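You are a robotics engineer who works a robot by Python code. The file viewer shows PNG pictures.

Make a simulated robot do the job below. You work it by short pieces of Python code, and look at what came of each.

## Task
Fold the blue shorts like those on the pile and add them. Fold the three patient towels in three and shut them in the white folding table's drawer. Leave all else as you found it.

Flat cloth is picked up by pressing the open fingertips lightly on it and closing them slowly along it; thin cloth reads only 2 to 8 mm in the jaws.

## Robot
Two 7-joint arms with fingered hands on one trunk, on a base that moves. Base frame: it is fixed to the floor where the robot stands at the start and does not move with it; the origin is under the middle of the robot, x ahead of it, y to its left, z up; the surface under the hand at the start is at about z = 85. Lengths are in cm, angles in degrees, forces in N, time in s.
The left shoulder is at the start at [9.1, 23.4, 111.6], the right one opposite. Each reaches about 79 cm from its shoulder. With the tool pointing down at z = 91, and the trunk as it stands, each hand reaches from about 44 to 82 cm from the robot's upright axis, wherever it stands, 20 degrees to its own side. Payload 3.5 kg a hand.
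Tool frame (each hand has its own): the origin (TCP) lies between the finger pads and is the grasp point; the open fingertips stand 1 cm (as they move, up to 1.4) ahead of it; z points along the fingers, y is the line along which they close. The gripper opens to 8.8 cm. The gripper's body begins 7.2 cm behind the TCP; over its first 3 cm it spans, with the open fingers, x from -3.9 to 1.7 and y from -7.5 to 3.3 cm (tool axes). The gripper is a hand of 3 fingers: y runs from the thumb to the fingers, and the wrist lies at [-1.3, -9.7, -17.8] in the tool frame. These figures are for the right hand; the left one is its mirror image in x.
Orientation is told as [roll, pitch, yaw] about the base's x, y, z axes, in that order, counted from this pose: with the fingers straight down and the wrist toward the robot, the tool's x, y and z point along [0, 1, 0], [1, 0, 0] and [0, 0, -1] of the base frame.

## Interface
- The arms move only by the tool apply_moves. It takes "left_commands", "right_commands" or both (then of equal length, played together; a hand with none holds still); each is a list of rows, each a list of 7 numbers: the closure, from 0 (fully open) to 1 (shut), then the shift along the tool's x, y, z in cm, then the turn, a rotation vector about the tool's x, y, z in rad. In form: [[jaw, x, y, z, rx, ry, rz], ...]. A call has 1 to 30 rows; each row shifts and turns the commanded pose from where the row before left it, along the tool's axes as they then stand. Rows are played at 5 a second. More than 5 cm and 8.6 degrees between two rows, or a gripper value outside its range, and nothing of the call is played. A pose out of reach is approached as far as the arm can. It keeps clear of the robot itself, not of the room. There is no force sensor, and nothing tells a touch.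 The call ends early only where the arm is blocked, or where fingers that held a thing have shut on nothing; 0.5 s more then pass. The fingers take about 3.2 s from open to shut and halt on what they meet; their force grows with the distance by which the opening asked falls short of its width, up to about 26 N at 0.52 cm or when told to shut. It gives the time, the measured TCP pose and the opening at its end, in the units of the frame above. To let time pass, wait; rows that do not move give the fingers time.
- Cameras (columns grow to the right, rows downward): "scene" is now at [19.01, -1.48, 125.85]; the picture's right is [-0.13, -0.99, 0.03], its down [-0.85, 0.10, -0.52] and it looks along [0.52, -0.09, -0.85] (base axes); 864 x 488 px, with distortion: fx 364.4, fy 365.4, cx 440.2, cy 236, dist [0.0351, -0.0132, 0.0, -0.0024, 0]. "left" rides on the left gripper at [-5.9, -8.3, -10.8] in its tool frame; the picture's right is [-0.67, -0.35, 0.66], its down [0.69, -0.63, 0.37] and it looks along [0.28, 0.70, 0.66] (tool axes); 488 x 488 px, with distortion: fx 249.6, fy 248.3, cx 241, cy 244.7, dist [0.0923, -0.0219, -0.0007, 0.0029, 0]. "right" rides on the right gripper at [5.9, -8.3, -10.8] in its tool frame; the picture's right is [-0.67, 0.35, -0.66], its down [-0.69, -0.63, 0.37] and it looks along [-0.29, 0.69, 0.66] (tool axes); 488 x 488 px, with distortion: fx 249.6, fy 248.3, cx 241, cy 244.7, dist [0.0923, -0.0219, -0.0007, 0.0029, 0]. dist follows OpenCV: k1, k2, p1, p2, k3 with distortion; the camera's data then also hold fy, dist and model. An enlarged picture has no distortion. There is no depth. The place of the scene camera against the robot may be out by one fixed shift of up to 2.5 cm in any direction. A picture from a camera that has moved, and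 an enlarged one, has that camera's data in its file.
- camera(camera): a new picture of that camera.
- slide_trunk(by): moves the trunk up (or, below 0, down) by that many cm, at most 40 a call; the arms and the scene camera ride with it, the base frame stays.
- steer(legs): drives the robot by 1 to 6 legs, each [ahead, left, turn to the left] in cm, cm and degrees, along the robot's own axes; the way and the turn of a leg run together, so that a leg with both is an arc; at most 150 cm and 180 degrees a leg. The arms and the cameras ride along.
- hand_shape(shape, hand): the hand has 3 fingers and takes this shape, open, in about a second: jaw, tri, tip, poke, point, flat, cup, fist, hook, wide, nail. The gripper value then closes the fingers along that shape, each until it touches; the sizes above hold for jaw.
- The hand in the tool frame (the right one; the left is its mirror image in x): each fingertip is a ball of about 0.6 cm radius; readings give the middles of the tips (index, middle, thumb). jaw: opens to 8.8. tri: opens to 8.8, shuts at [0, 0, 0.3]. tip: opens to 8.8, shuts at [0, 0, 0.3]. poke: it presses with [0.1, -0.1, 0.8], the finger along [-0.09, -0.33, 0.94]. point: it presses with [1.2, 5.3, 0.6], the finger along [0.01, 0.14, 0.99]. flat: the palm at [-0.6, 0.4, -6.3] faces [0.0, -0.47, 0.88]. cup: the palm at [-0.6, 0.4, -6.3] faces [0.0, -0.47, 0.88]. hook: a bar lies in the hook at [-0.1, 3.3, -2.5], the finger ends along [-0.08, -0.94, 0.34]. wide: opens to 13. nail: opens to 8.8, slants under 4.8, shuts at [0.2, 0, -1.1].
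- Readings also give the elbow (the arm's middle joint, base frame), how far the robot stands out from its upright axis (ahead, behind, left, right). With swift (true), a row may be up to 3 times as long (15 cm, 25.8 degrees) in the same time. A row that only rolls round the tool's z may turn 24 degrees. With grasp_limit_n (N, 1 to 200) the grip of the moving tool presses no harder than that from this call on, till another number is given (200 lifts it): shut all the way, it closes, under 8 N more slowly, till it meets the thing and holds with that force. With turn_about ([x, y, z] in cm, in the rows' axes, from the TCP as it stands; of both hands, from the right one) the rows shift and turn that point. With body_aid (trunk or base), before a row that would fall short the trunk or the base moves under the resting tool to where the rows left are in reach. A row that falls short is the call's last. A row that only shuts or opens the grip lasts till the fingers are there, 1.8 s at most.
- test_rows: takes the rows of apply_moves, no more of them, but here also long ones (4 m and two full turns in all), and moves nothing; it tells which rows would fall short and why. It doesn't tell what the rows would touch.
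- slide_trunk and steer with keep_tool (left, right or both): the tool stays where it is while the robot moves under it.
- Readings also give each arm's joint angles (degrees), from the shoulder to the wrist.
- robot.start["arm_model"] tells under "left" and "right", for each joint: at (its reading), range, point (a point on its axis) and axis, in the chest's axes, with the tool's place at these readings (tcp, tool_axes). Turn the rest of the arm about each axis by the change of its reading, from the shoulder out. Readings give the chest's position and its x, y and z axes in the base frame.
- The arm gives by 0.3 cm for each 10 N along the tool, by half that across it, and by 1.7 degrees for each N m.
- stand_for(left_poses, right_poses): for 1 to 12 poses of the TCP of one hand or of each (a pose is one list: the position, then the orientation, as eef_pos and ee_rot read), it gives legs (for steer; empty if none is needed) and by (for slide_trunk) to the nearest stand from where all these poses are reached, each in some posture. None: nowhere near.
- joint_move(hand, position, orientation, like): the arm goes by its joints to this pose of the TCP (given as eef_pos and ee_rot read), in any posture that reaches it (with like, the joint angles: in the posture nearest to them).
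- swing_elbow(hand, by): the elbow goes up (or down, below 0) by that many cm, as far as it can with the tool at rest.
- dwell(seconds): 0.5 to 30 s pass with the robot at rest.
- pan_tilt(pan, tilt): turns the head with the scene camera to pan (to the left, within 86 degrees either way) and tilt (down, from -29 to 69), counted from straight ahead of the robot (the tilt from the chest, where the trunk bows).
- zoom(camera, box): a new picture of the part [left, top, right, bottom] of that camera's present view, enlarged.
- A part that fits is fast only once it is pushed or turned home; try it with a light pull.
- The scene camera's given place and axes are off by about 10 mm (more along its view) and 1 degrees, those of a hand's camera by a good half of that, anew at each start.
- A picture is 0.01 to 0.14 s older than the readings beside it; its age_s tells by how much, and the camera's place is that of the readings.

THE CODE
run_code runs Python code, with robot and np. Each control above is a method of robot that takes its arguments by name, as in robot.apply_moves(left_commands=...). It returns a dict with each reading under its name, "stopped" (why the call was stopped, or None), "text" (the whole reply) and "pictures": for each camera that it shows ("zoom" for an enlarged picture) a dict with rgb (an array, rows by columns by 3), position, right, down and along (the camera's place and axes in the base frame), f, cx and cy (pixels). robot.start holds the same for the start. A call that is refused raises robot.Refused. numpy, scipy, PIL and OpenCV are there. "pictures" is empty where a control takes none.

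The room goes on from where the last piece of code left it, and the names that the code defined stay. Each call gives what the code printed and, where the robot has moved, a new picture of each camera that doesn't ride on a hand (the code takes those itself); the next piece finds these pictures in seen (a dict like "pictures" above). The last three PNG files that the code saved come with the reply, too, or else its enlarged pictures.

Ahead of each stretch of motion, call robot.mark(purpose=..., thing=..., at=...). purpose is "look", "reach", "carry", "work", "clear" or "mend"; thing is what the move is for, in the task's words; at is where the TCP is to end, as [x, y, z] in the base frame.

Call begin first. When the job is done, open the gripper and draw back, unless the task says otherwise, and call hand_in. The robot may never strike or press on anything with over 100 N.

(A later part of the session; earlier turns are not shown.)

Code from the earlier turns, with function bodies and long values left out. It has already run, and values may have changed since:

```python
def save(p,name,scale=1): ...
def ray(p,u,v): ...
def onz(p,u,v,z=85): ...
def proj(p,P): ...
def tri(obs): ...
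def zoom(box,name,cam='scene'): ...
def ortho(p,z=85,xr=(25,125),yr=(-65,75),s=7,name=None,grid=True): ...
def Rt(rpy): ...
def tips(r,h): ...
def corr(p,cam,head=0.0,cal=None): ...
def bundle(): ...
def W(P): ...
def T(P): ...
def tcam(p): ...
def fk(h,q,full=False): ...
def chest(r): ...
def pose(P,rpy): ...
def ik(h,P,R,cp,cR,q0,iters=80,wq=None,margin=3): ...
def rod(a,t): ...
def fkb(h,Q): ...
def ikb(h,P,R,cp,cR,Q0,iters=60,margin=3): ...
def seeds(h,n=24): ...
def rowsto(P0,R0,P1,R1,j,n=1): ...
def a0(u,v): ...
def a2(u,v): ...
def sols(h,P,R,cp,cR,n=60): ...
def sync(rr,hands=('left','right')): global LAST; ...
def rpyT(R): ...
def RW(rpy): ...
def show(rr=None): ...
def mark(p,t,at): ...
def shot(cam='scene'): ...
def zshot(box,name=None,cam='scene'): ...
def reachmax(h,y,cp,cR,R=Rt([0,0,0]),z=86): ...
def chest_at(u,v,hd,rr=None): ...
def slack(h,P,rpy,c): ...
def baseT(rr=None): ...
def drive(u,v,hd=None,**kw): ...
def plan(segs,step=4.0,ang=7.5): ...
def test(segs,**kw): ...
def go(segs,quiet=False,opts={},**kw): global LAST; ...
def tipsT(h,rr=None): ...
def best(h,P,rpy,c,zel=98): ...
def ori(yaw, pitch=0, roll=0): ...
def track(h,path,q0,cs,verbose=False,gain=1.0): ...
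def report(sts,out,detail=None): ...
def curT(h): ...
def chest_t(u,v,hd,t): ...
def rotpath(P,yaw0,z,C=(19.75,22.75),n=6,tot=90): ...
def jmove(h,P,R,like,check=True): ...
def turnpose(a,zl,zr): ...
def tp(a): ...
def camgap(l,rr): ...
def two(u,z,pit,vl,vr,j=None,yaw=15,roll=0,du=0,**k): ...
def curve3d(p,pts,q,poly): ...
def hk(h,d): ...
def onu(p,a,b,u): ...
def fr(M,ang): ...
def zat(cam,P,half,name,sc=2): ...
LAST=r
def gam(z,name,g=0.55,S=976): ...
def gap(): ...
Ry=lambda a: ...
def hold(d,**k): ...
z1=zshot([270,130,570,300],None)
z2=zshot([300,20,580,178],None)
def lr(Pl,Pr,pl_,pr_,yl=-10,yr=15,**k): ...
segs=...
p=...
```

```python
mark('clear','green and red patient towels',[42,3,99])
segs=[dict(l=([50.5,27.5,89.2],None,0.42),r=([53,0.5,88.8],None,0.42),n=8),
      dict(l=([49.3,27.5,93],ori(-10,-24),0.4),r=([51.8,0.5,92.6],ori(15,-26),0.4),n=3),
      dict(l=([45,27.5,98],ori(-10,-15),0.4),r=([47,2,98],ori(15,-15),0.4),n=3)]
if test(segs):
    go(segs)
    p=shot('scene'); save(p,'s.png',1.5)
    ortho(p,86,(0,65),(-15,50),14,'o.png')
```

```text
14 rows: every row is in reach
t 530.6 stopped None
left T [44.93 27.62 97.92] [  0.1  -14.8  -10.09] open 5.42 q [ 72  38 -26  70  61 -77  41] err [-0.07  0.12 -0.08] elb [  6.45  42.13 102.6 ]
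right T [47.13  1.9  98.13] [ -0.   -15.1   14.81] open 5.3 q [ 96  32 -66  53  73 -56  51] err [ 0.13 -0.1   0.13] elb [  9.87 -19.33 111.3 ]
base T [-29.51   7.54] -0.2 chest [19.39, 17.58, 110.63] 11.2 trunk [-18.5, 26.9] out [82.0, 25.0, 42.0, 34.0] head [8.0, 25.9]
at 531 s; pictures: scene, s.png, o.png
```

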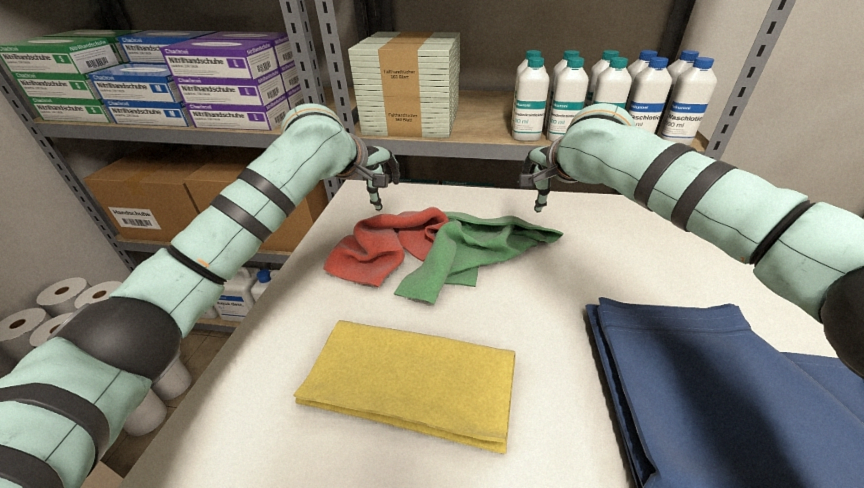

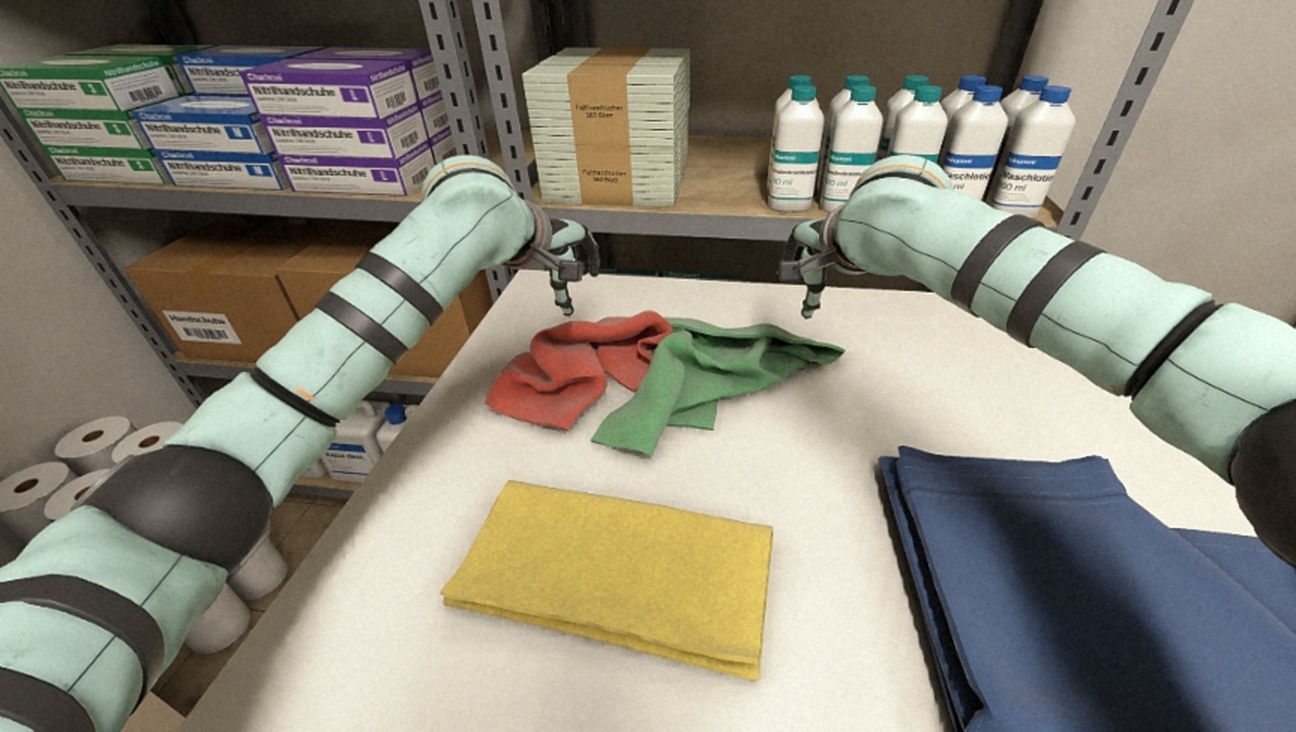

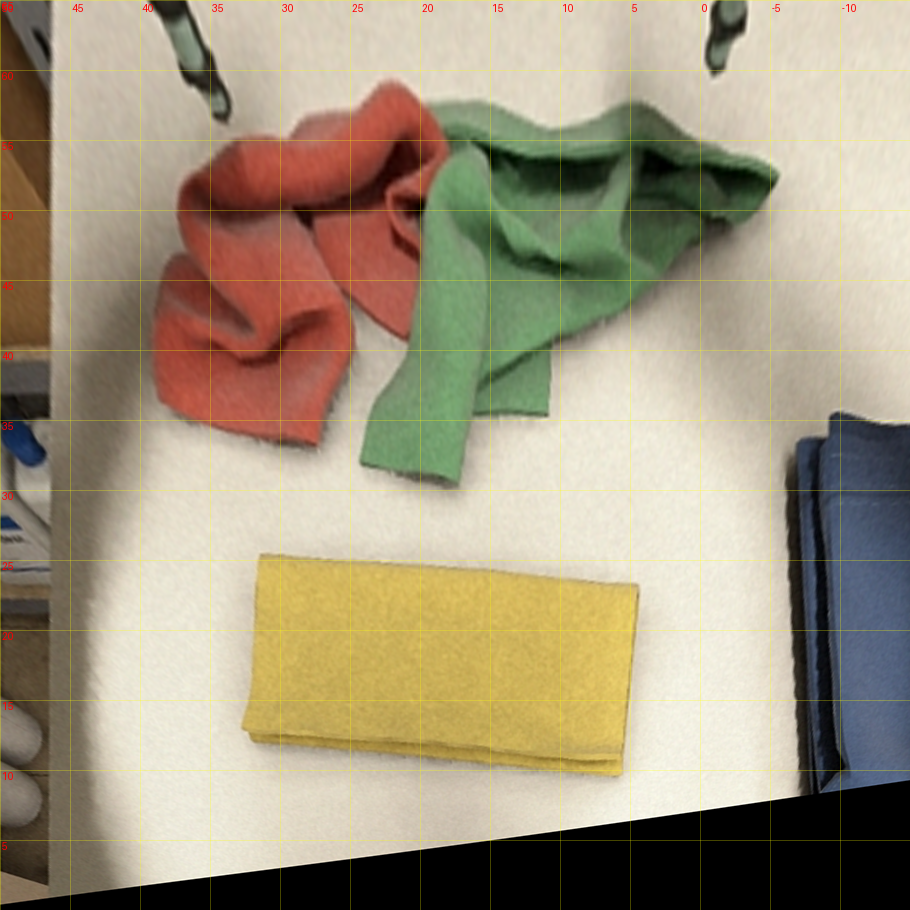

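```python
mark('reach','yellow patient towel',[20,27.5,98])
rr=drive(-56,7.5);show(rr)
rr=robot.pan_tilt(pan=-8,tilt=36);sync(rr)
p=shot('scene'); save(p,'s.png',1.5)
zat('scene',[2,-10,76],60,'z.png',1.5)
```

```text
t 532.3 stopped None
left T [18.13 27.47 98.15] [  0.1  -14.9   -9.99] open 5.42 q [ 73  38 -26  69  61 -76  40] err [0. 0. 0.] elb [-19.91  41.85 102.6 ]
right T [20.3   1.73 98.33] [  0.   -15.3   14.81] open 5.3 q [ 96  31 -66  52  73 -56  50] err [0. 0. 0.] elb [-16.63 -19.14 111.2 ]
base T [-55.76   7.32] 0.1 chest [-6.61, 25.3, 110.66] 10.9 trunk [-18.6, 26.9] out [81.0, 25.0, 42.0, 34.0] head [8.0, 25.9]
at 533 s; pictures: scene, s.png, z.png
```

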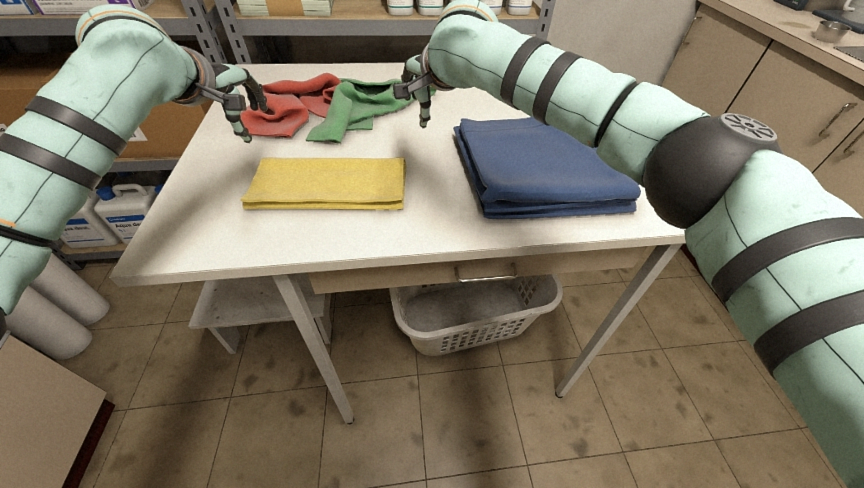

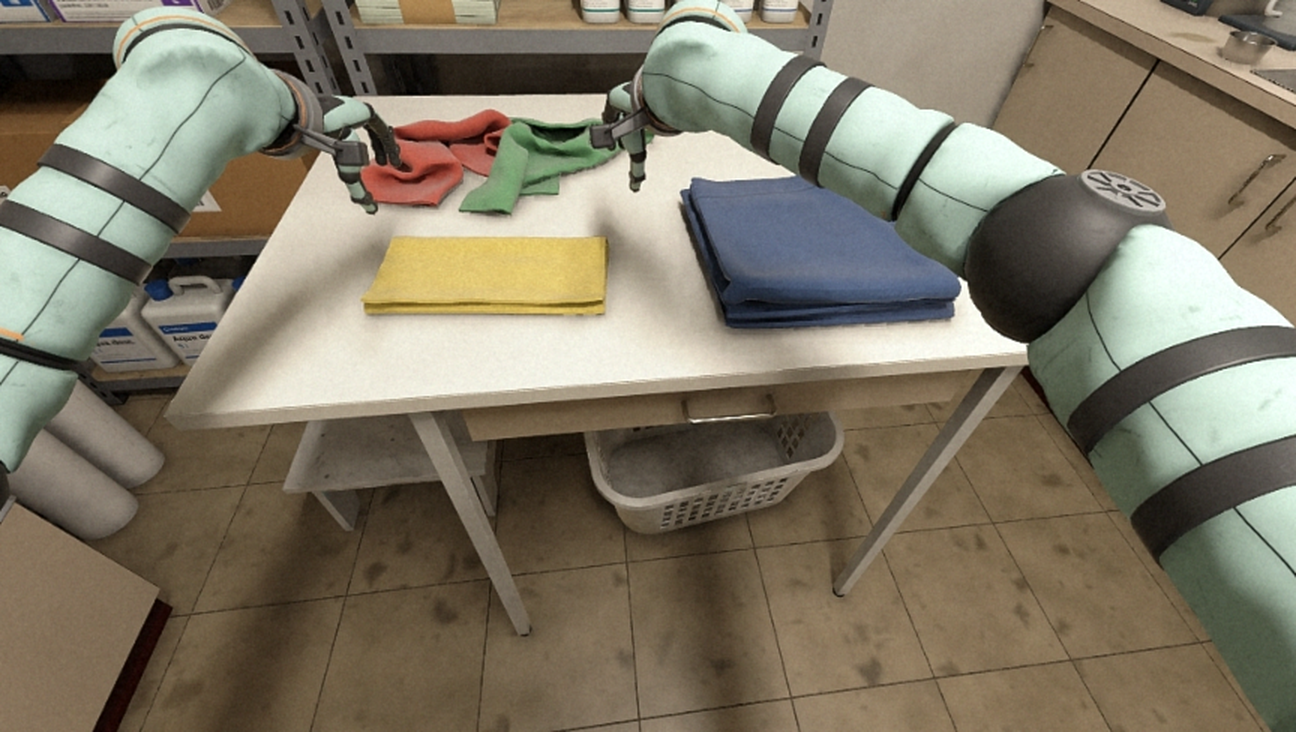

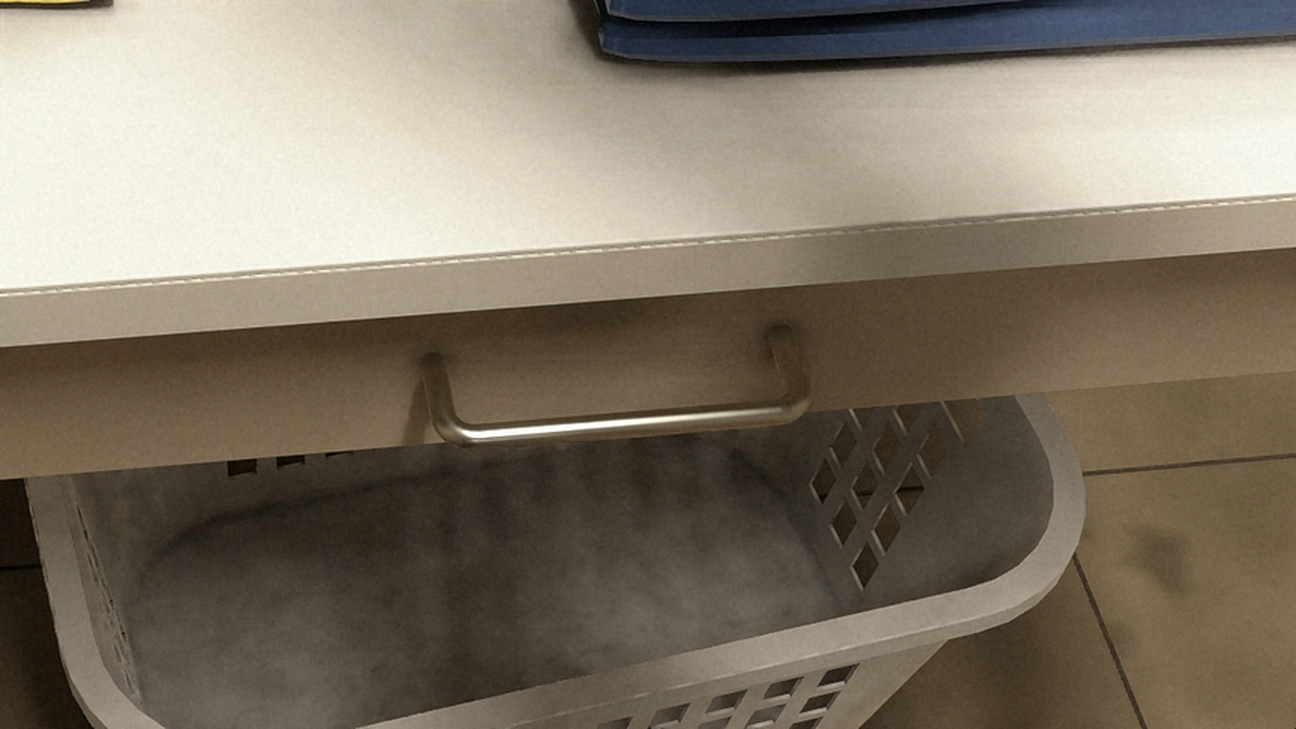

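```python
zh1=zat('scene',[2,-10,76],60,'z.png',1.5)
p=shot('scene'); ps1=p
ortho(p,85,(-10,45),(-50,50),10,'o.png')
for n,(u,v) in [('legL',(432,357)),('legR',(779,330)),('barL',(470,434)),('barR',(785,409))]:
    print(n,[np.round(onz(zh1,u/1.5,v/1.5,z),1) for z in (74,75,76,77)])
print(p['position'])
```

```text
legL [array([ 4.6, -3.8, 74. ]), array([ 3.9, -3.6, 75. ]), array([ 3.1, -3.5, 76. ]), array([ 2.3, -3.3, 77. ])]
legR [array([  4.6, -14.9,  74. ]), array([  3.8, -14.6,  75. ]), array([  3.1, -14.2,  76. ]), array([  2.3, -13.8,  77. ])]
barL [array([ 1.6, -4.5, 74. ]), array([ 0.9, -4.3, 75. ]), array([ 0.2, -4.1, 76. ]), array([-0.5, -3.9, 77. ])]
barR [array([  1.5, -14.3,  74. ]), array([  0.8, -14. ,  75. ]), array([  0.1, -13.6,  76. ]), array([ -0.6, -13.2,  77. ])]
[-36.93   6.16 128.94]
at 533 s; pictures: z.png, o.png
```

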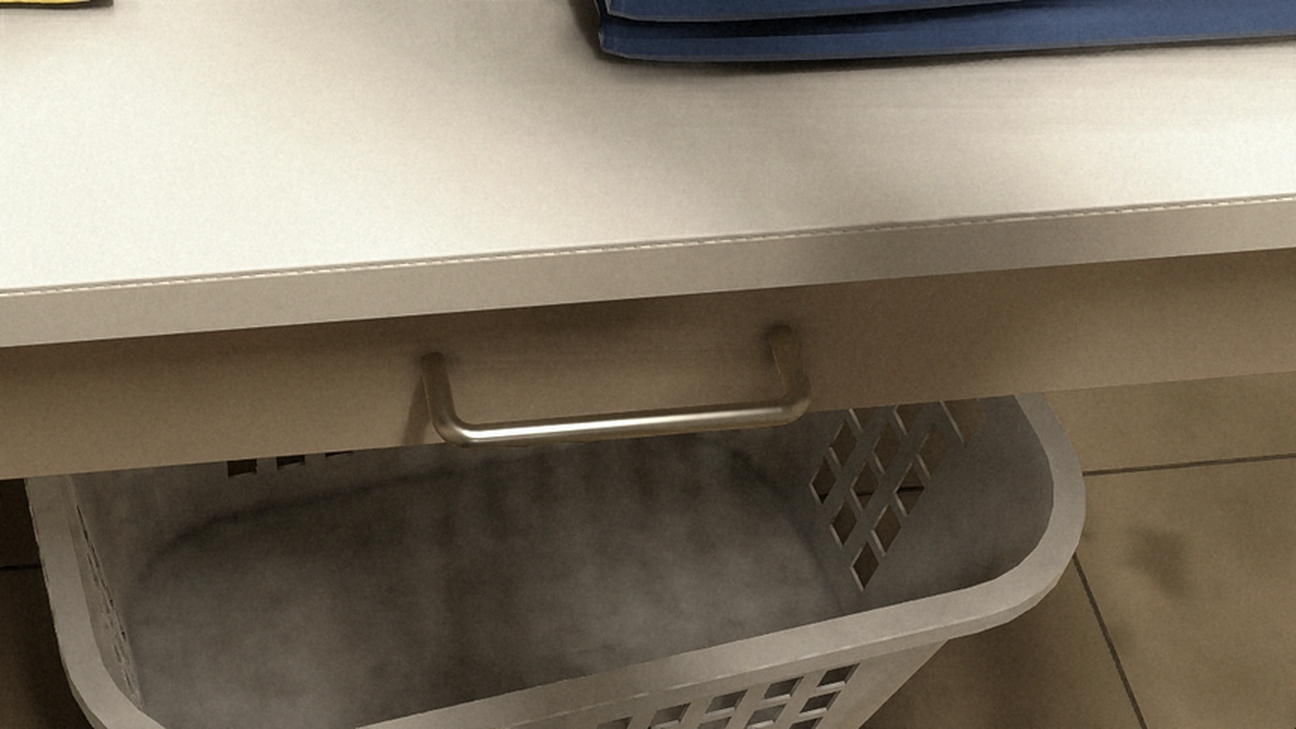

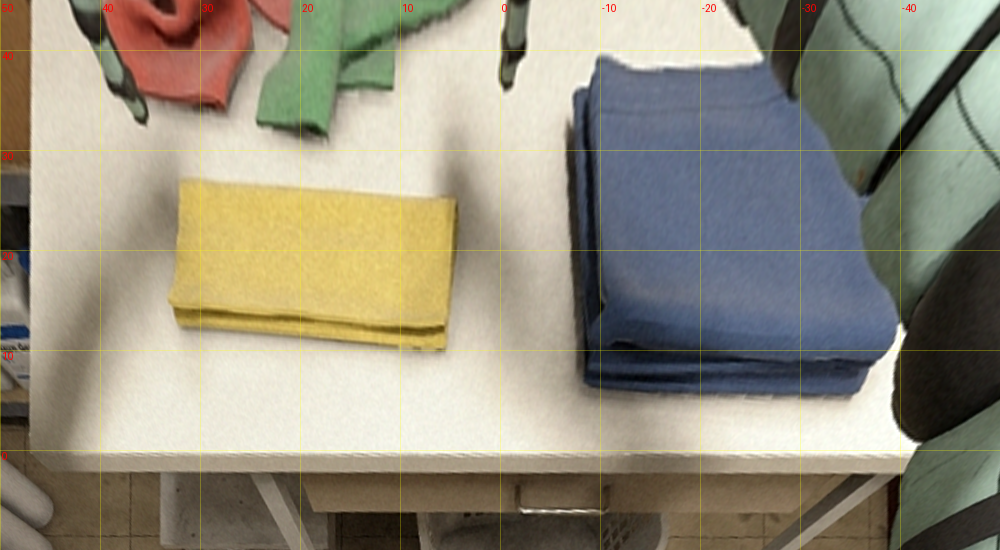

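```python
mark('reach','yellow patient towel',[19,8.7,87])
def lr2(Pl,Pr,pit,j=None,yl=-10,yr=15,**k): return dict(l=(Pl,ori(yl,pit),j),r=(Pr,ori(yr,pit),j),**k)
segs=[lr2([20.2,28.5,90],[18.6,8.5,90],-1,0.6,yl=-8,yr=12,n=5),
      lr2([20.2,28.5,87.0],[18.6,8.5,87.0],-1,0.6,yl=-8,yr=12,n=4)]
seg2=[lr2([3.6,25.7,87.0],[3.8,5.6,87.0],-1,0.6,yl=-3,yr=17,n=10)]
print(camgap((np.array([20.2,28.5,87]),ori(-8)),(np.array([18.6,8.5,87]),ori(12))))
if test(segs+seg2):
    go(segs)
    zat('scene',[18,18,86],100,'z.png',1.5)
```

```text
11.086596018737714
19 rows: right hand would fall short: row 5, 8 (row 5: the arm is stretched; short by 1.1 cm and 1.0 degrees; another posture of the arm reaches the last pose; with body_aid the robot looks for a place from which the rows are in reach)
at 533 s; pictures: scene
```

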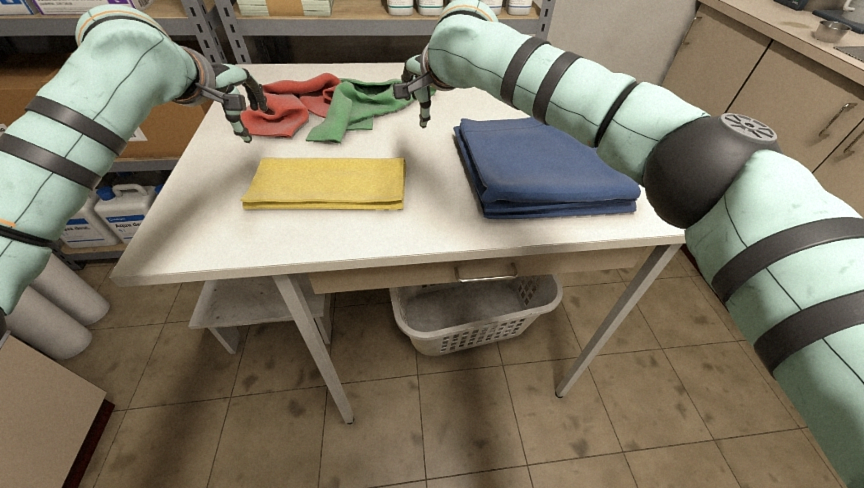

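```python
segs=[lr2([20.2,28.5,90],[18.2,8,90],-4,0.62,yl=-8,yr=28,n=5),
      lr2([20.2,28.5,87.05],[18.2,8,87.05],-3,0.62,yl=-8,yr=28,n=4)]
seg2=[lr2([3.6,25.7,87.05],[3.4,5.1,87.05],-3,0.62,yl=-3,yr=33,n=10)]
print(camgap((np.array([20.2,28.5,87]),ori(-8)),(np.array([18.2,8,87]),ori(28))))
if test(segs+seg2):
    go(segs)
    zat('scene',[18,18,86],100,'z.png',1.5)
```

```text
14.690783831778385
19 rows: every row is in reach
t 535.7 stopped None
left T [20.24 28.51 87.04] [-0.1  -3.3  -7.89] open 3.41 q [ 76  29 -29  44  61 -69  29] err [ 0.04  0.01 -0.01] elb [-18.61  37.23 102.3 ]
right T [18.25  8.09 86.95] [ 0.1  -2.9  28.11] open 3.32 q [ 95   7 -58  14  89 -53   9] err [ 0.05  0.09 -0.1 ] elb [-17.9  -7.4 107.9]
base T [-55.75   7.32] 0.1 chest [-6.03, 25.26, 110.65] 11.2 trunk [-18.6, 26.9] out [81.0, 25.0, 37.0, 31.0] head [-8.0, 36.0]
at 536 s; pictures: scene, z.png
```

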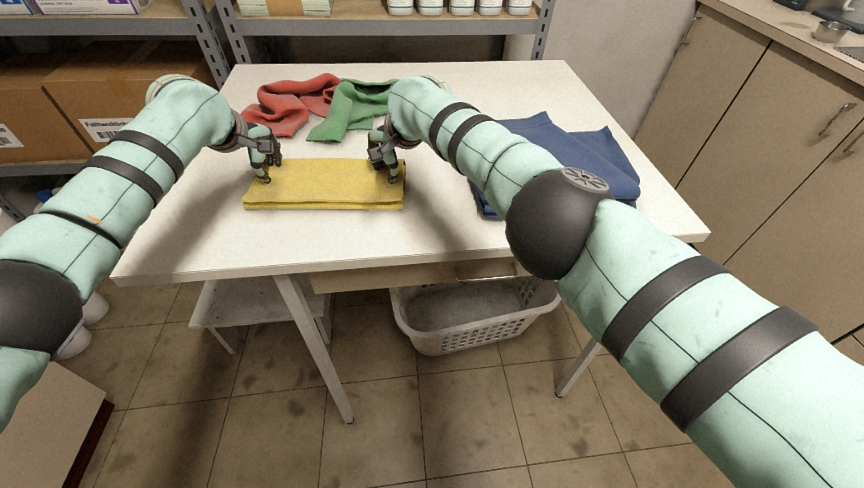

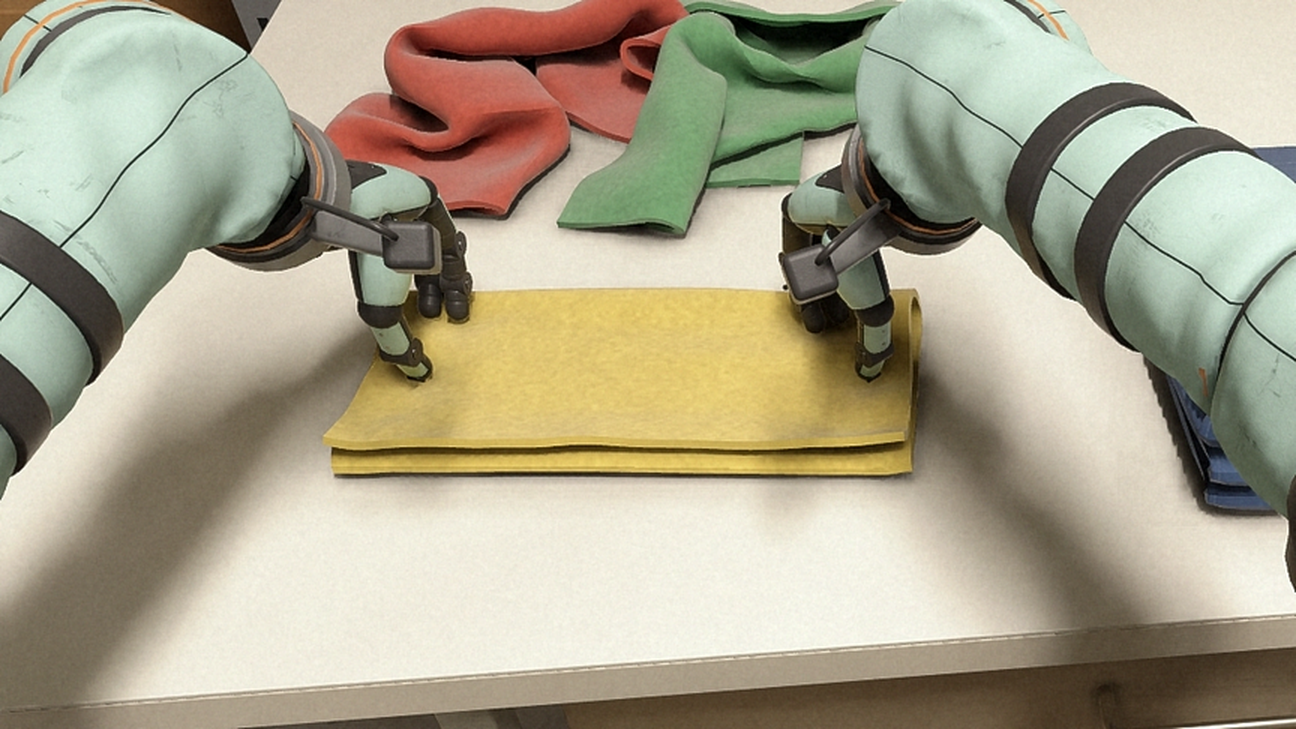

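```python
mark('carry','yellow patient towel',[3.4,5.1,87])
seg2=[lr2([19.2,28.3,86.9],[17.3,7.8,86.95],-3,0.62,yl=-8,yr=28,n=2),lr2([3.6,25.7,86.9],[3.4,5.1,86.9],-3,0.62,yl=-3,yr=33,n=9)]
go(seg2)
zat('scene',[3,16,86],110,'z.png',1.5)
p=shot('scene');ortho(p,86,(-10,25),(-10,40),18,'o.png')
```

```text
t 538.4 stopped None
left T [ 3.65 25.67 86.99] [ 0.2  -3.4  -3.09] open 3.16 q [  51   41  -28  104   62 -101   74] err [ 0.05 -0.03  0.09] elb [-26.5   46.32  94.5 ]
right T [ 3.38  5.17 87.  ] [ 0.2  -3.2  32.91] open 3.47 q [ 81  42 -68  93  72 -66  60] err [-0.02  0.07  0.1 ] elb [-19.08 -26.88 105.8 ]
base T [-55.75   7.32] 0.1 chest [-6.14, 25.23, 110.62] 11.2 trunk [-18.6, 26.9] out [64.0, 25.0, 47.0, 41.0] head [-8.0, 36.0]
at 539 s; pictures: scene, z.png, o.png
```

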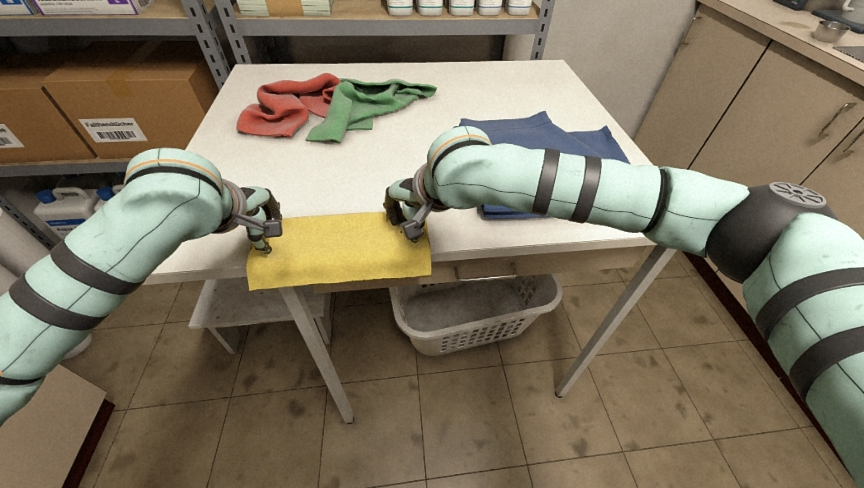

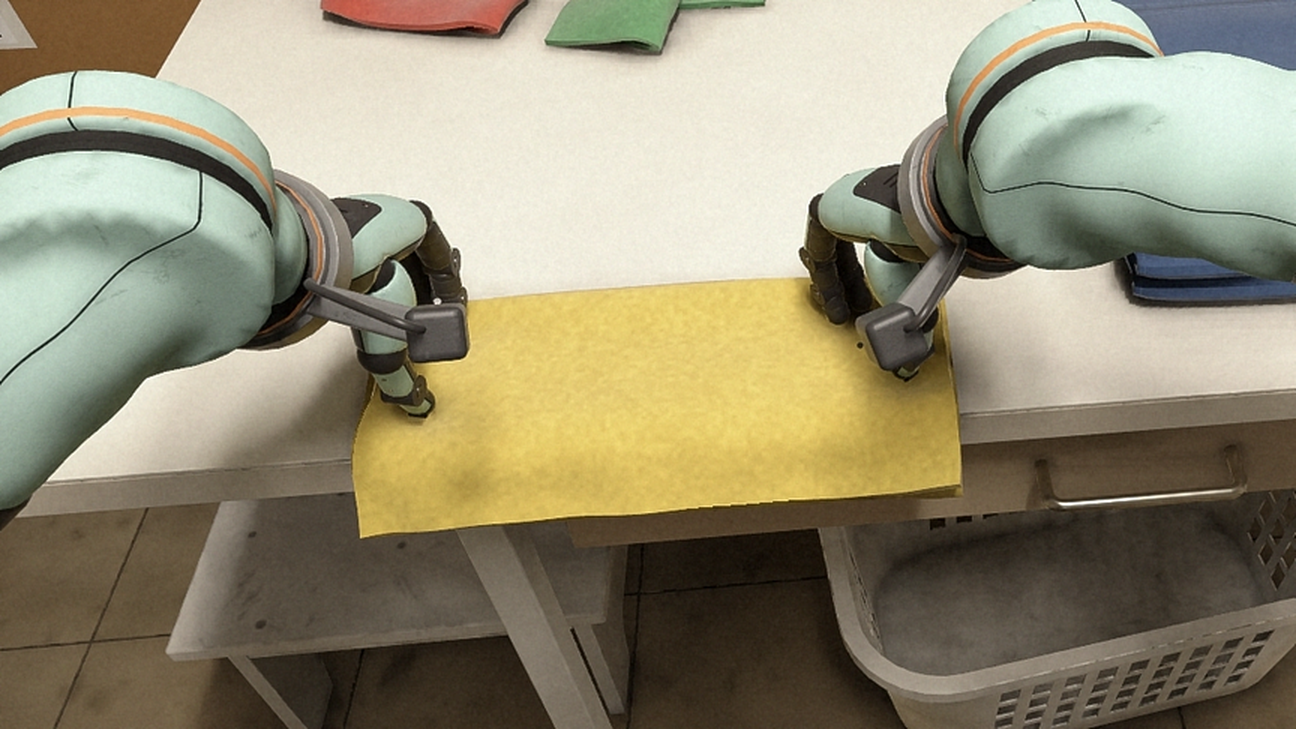

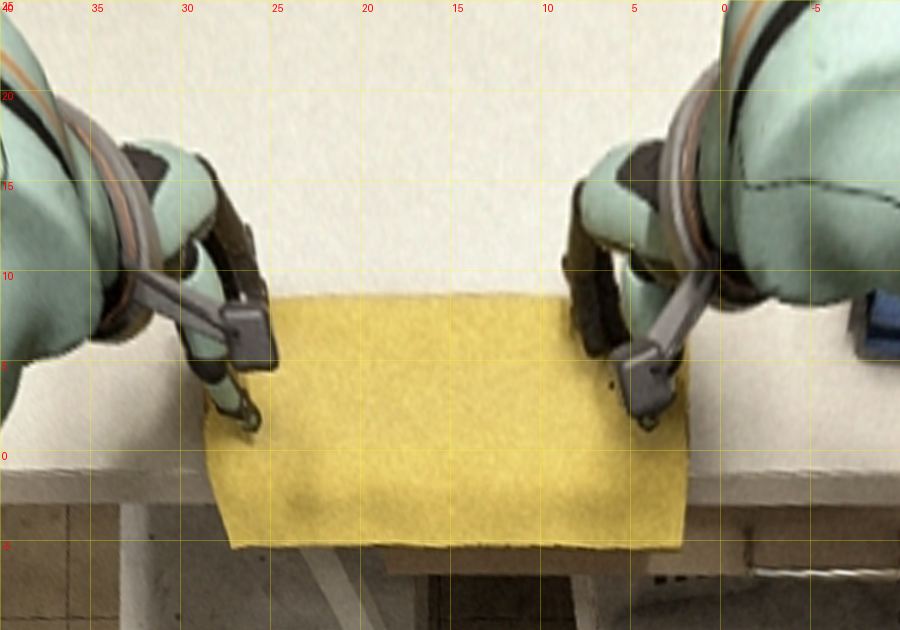

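```python
for pit,yw in [(-70,0),(-65,0),(-75,0),(-70,10)]:
    segs=[dict(r=([2.5,4,90.5],ori(28,-8),0.6),n=2),dict(r=([-5,-4,90],ori(12,-40),0.5)),dict(r=([-7,-9.3,78],ori(yw,pit),0.5)),dict(r=([0.9,-9.3,75],ori(yw,pit),0.5)),dict(r=([-10,-9.3,75],ori(yw,pit),0.5))]
    test(segs)
```

```text
18 rows: every row is in reach
17 rows: every row is in reach
18 rows: every row is in reach
18 rows: every row is in reach
at 539 s; pictures: scene
```

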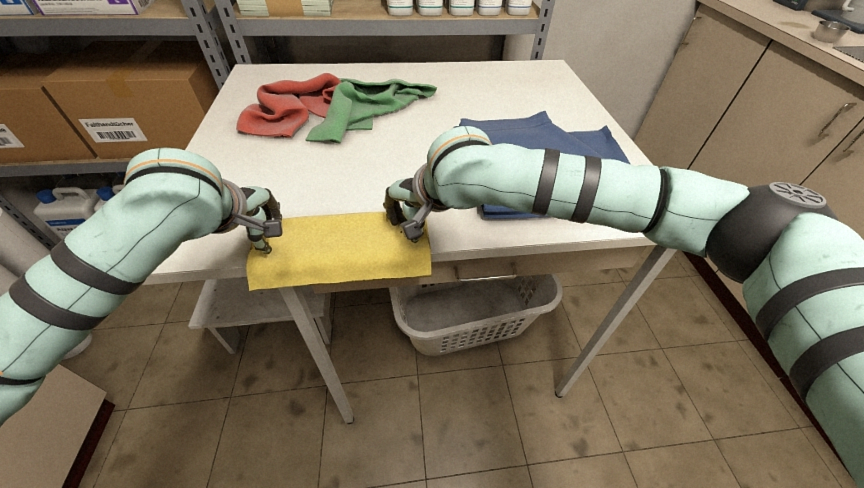

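```python
mark('reach','drawer handle',[0.9,-9.3,75])
segs=[dict(r=([2.5,4,90.5],ori(28,-8),0.6),n=2),dict(r=([-5,-4,90],ori(12,-40),0.5)),dict(r=([-6.5,-9.3,77.5],ori(0,-70),0.5))]
go(segs)
pr=shot('right'); save(pr,'r.png',2)
zh2=zat('scene',[2,-10,76],60,'z.png',1.5)
```

```text
t 542.5 stopped None
left T [ 3.65 25.65 86.97] [ 0.2  -3.2  -3.09] open 2.11 q [  51   41  -29  104   62 -101   73] err [ 0.05 -0.05  0.07] elb [-26.5   46.32  94.5 ]
right T [-6.42 -9.28 77.4 ] [  0.8  -70.2   -0.89] open 4.31 q [ 30  43 -72 101 -53 -95 147] err [ 0.08  0.02 -0.1 ] elb [-36.86 -33.75  87.9 ]
base T [-55.75   7.32] 0.1 chest [-6.21, 25.2, 110.66] 11.1 trunk [-18.6, 26.9] out [64.0, 25.0, 46.0, 48.0] head [-8.0, 36.0]
at 543 s; pictures: scene, r.png, z.png
```

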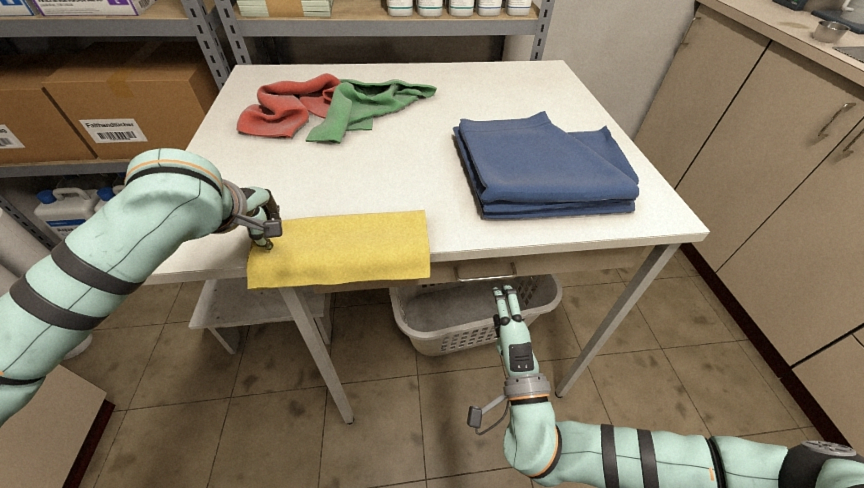

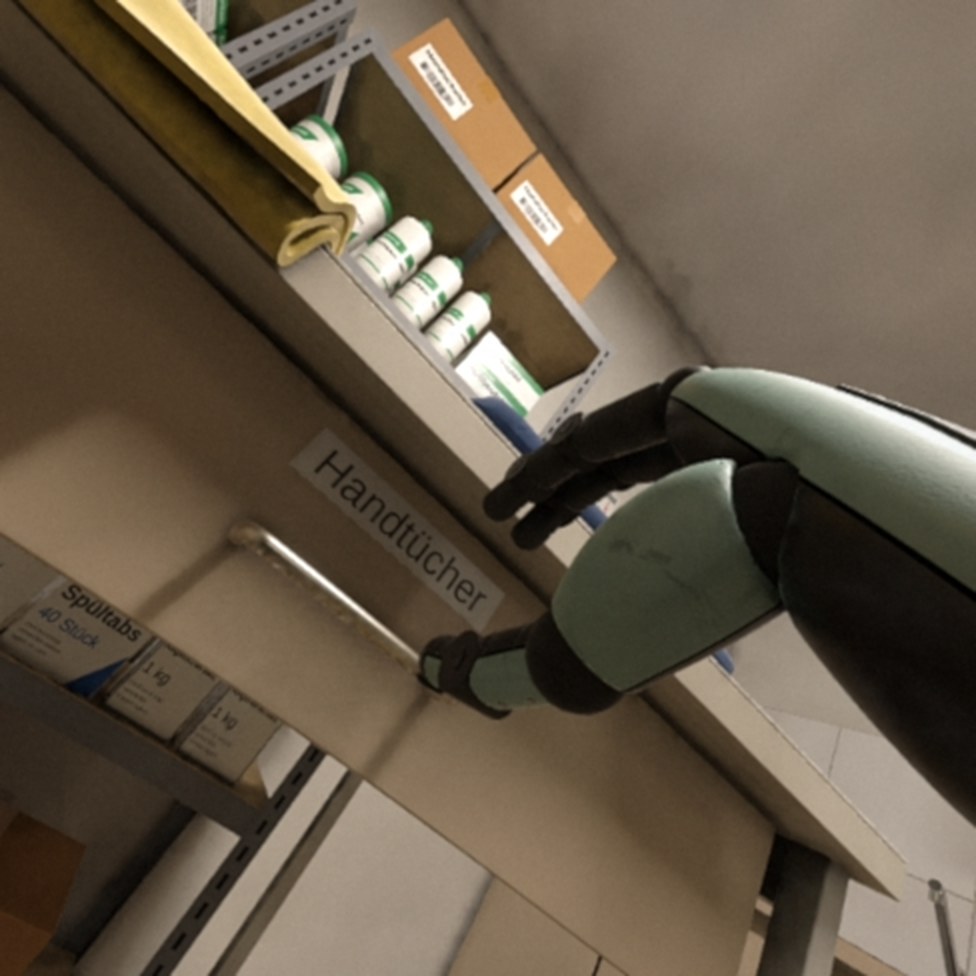

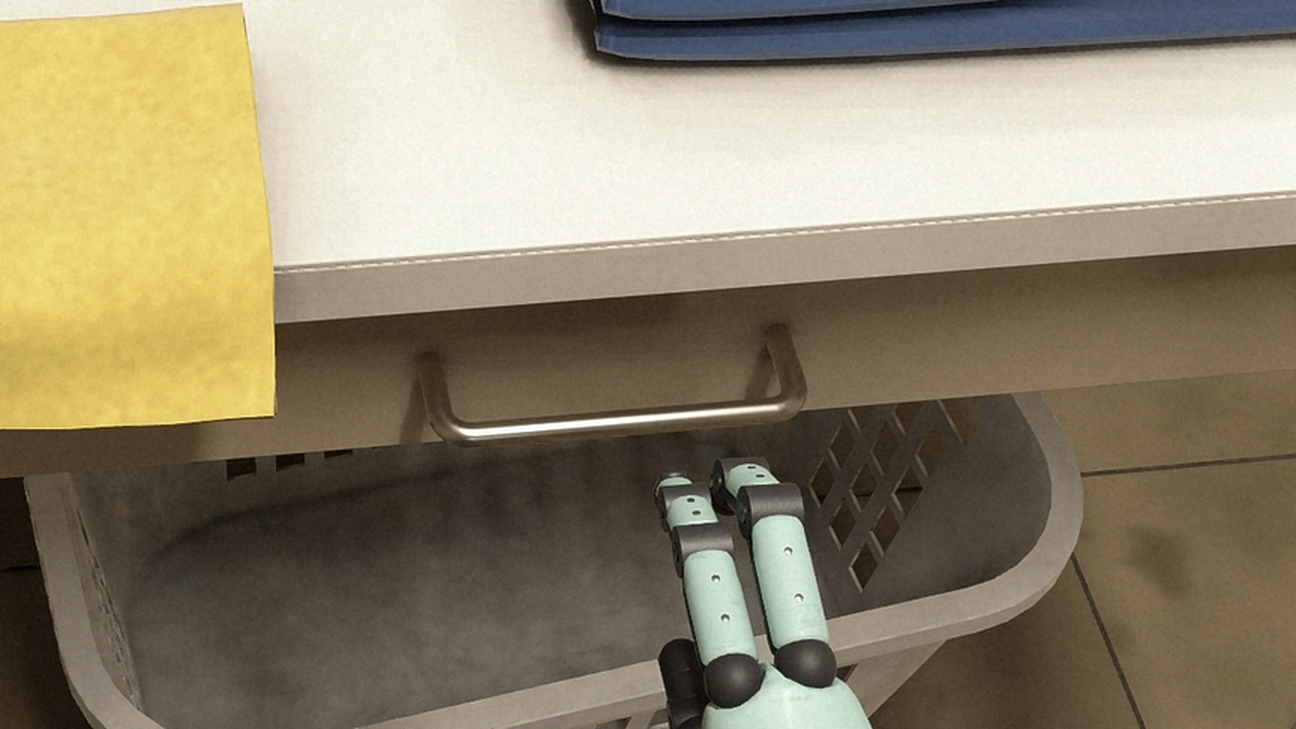

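```python
zr=zshot([100,230,260,390],'zr.png','right')
print(zr['rgb'].shape)
print(tri([(pr,262/2,538/2),(zh2,447/1.5,428/1.5)]))
print(tri([(pr,238/2,535/2),(zh2,430/1.5,360/1.5)]))
print(tipsT('right'),tipsT('left'))
pl=shot('left'); save(pl,'l.png',1.5)
```

```text
(488, 488, 3)
(array([ 1.  , -4.09, 75.18]), [np.float64(0.3584555516319086), np.float64(0.3584555516319043)])
(array([ 3.68, -3.74, 75.04]), [np.float64(0.10466590900933423), np.float64(0.1046659090093338)])
[[ -5.04  -8.85  79.88]
 [ -5.25 -10.17  79.92]
 [ -7.2   -9.27  74.62]] [[ 5.18 25.08 86.74]
 [ 5.32 26.62 86.83]
 [ 2.06 25.73 86.66]]
at 543 s; pictures: zr.png, l.png
```

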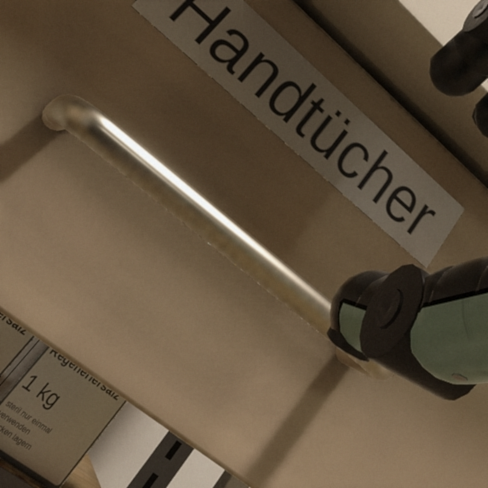

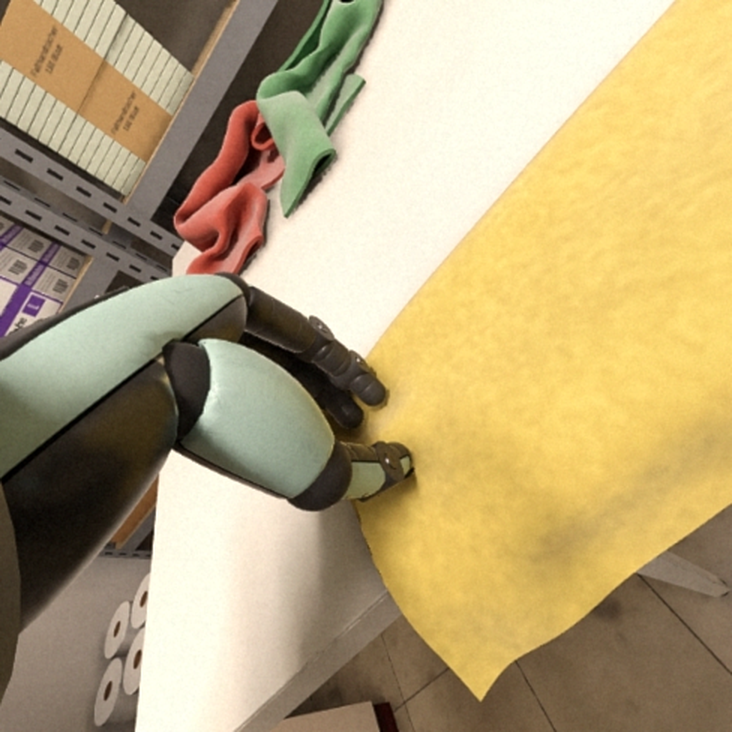

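```python
segs=[dict(r=([-2.5,-9.2,76.2],ori(0,-70),0.6),n=3),dict(r=([1.2,-9.2,74.95],ori(0,-70),0.62),n=3),dict(r=(None,None,1.0),n=7)]
go(segs,opts=dict(grasp_limit_n=26))
pr=shot('right'); save(pr,'r.png',1.5)
zh2=zat('scene',[2,-10,76],60,'z.png',1.5)
print(tipsT('right'))
```

```text
t 547.3 stopped None
left T [ 3.71 25.65 86.93] [ 0.1  -3.2  -2.99] open 2.11 q [  51   41  -28  104   62 -102   74] err [ 0.11 -0.05  0.03] elb [-26.53  46.42  94.5 ]
right T [ 1.52 -9.19 74.49] [  0.9  -70.    -1.09] open 0.37 q [ 38  36 -71  81 -52 -88 155] err [ 0.32  0.01 -0.46] elb [-32.67 -29.97  87.6 ]
base T [-55.75   7.32] 0.1 chest [-5.94, 25.11, 110.62] 11.3 trunk [-18.6, 26.9] out [64.0, 25.0, 47.0, 44.0] head [-8.0, 36.0]
[[  1.79  -8.69  74.74]
 [  1.74 -10.09  74.78]
 [  1.33  -9.21  74.29]]
at 547 s; pictures: scene, r.png, z.png
```

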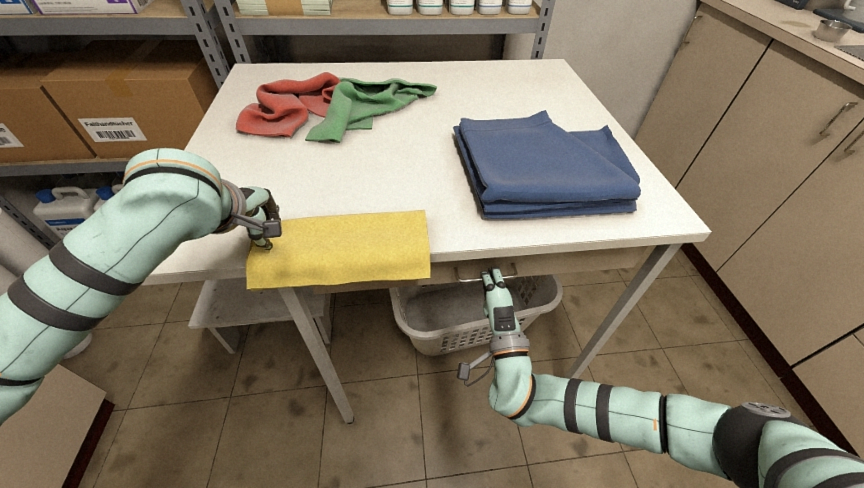

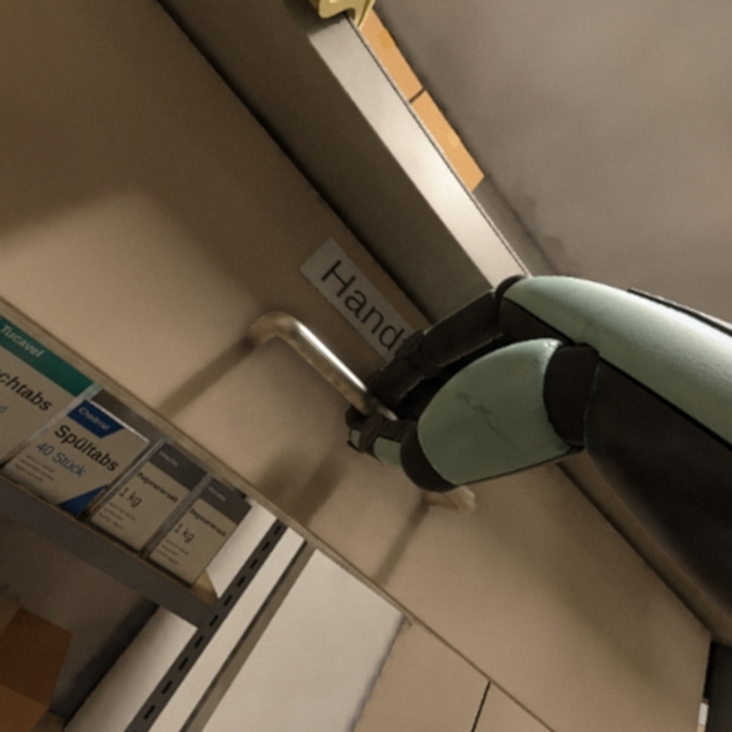

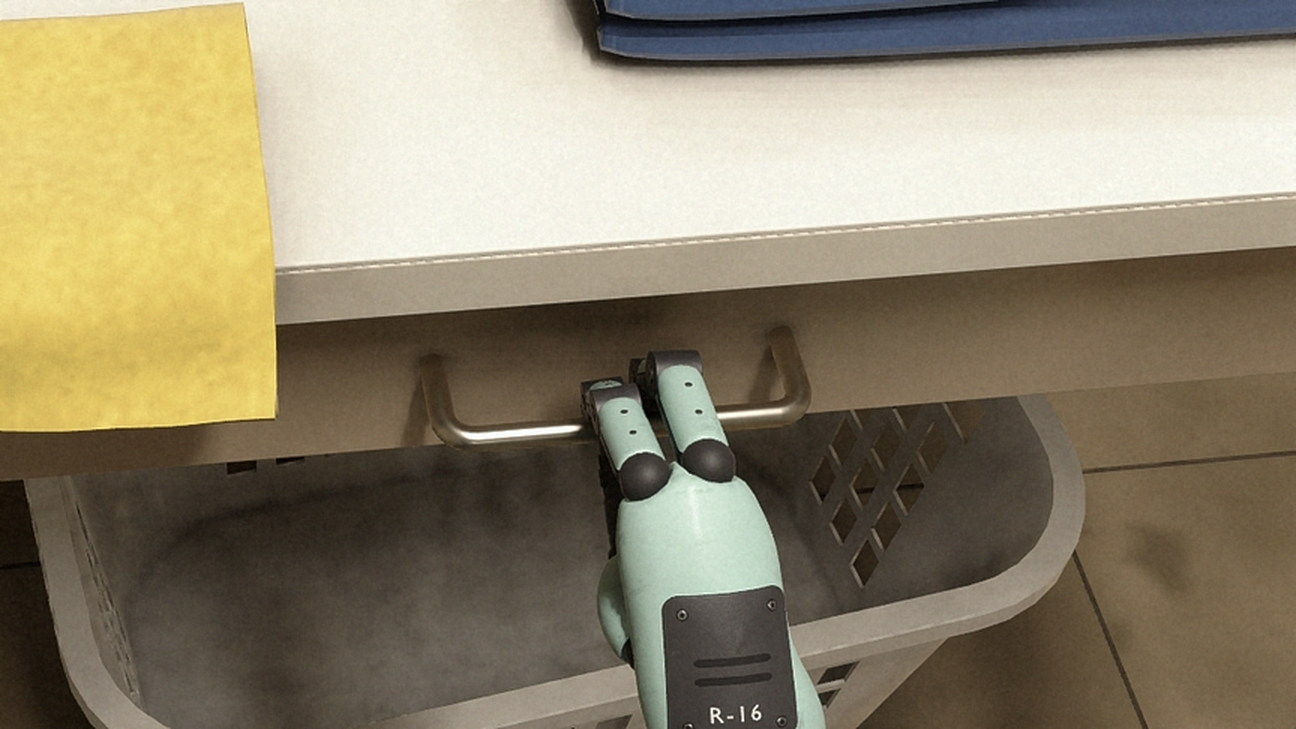

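```python
mark('work','drawer',[-10,-9.2,74.7])
go([dict(r=([-2,-9.2,74.7],None,1.0),n=4)],quiet=True);print(np.round(T(LAST['right_eef_pos']),2),LAST['right_opening'],LAST['stopped'])
if not LAST['stopped'] and T(LAST['right_eef_pos'])[0]<-1.2:
    go([dict(r=([-10,-9.2,74.7],None,1.0),n=6)])
p=shot('scene'); save(p,'s.png',1.5)
pr=shot('right'); save(pr,'r.png',1.5)
```

```text
[-1.66 -9.16 74.39] 0.19 None
t 550.2 stopped None
left T [ 3.65 25.66 86.94] [ 0.2  -3.2  -2.99] open 2.11 q [  51   41  -28  104   62 -101   74] err [ 0.05 -0.04  0.04] elb [-26.5   46.32  94.5 ]
right T [-9.69 -9.19 74.34] [  1.   -70.    -1.09] open 0.15 q [ 26  41 -73  98 -57 -98 151] err [ 0.31  0.01 -0.36] elb [-39.21 -33.21  86.4 ]
base T [-55.75   7.32] 0.1 chest [-6.09, 25.16, 110.63] 11.2 trunk [-18.6, 26.9] out [64.0, 25.0, 47.0, 47.0] head [-8.0, 36.0]
at 551 s; pictures: scene, s.png, r.png
```

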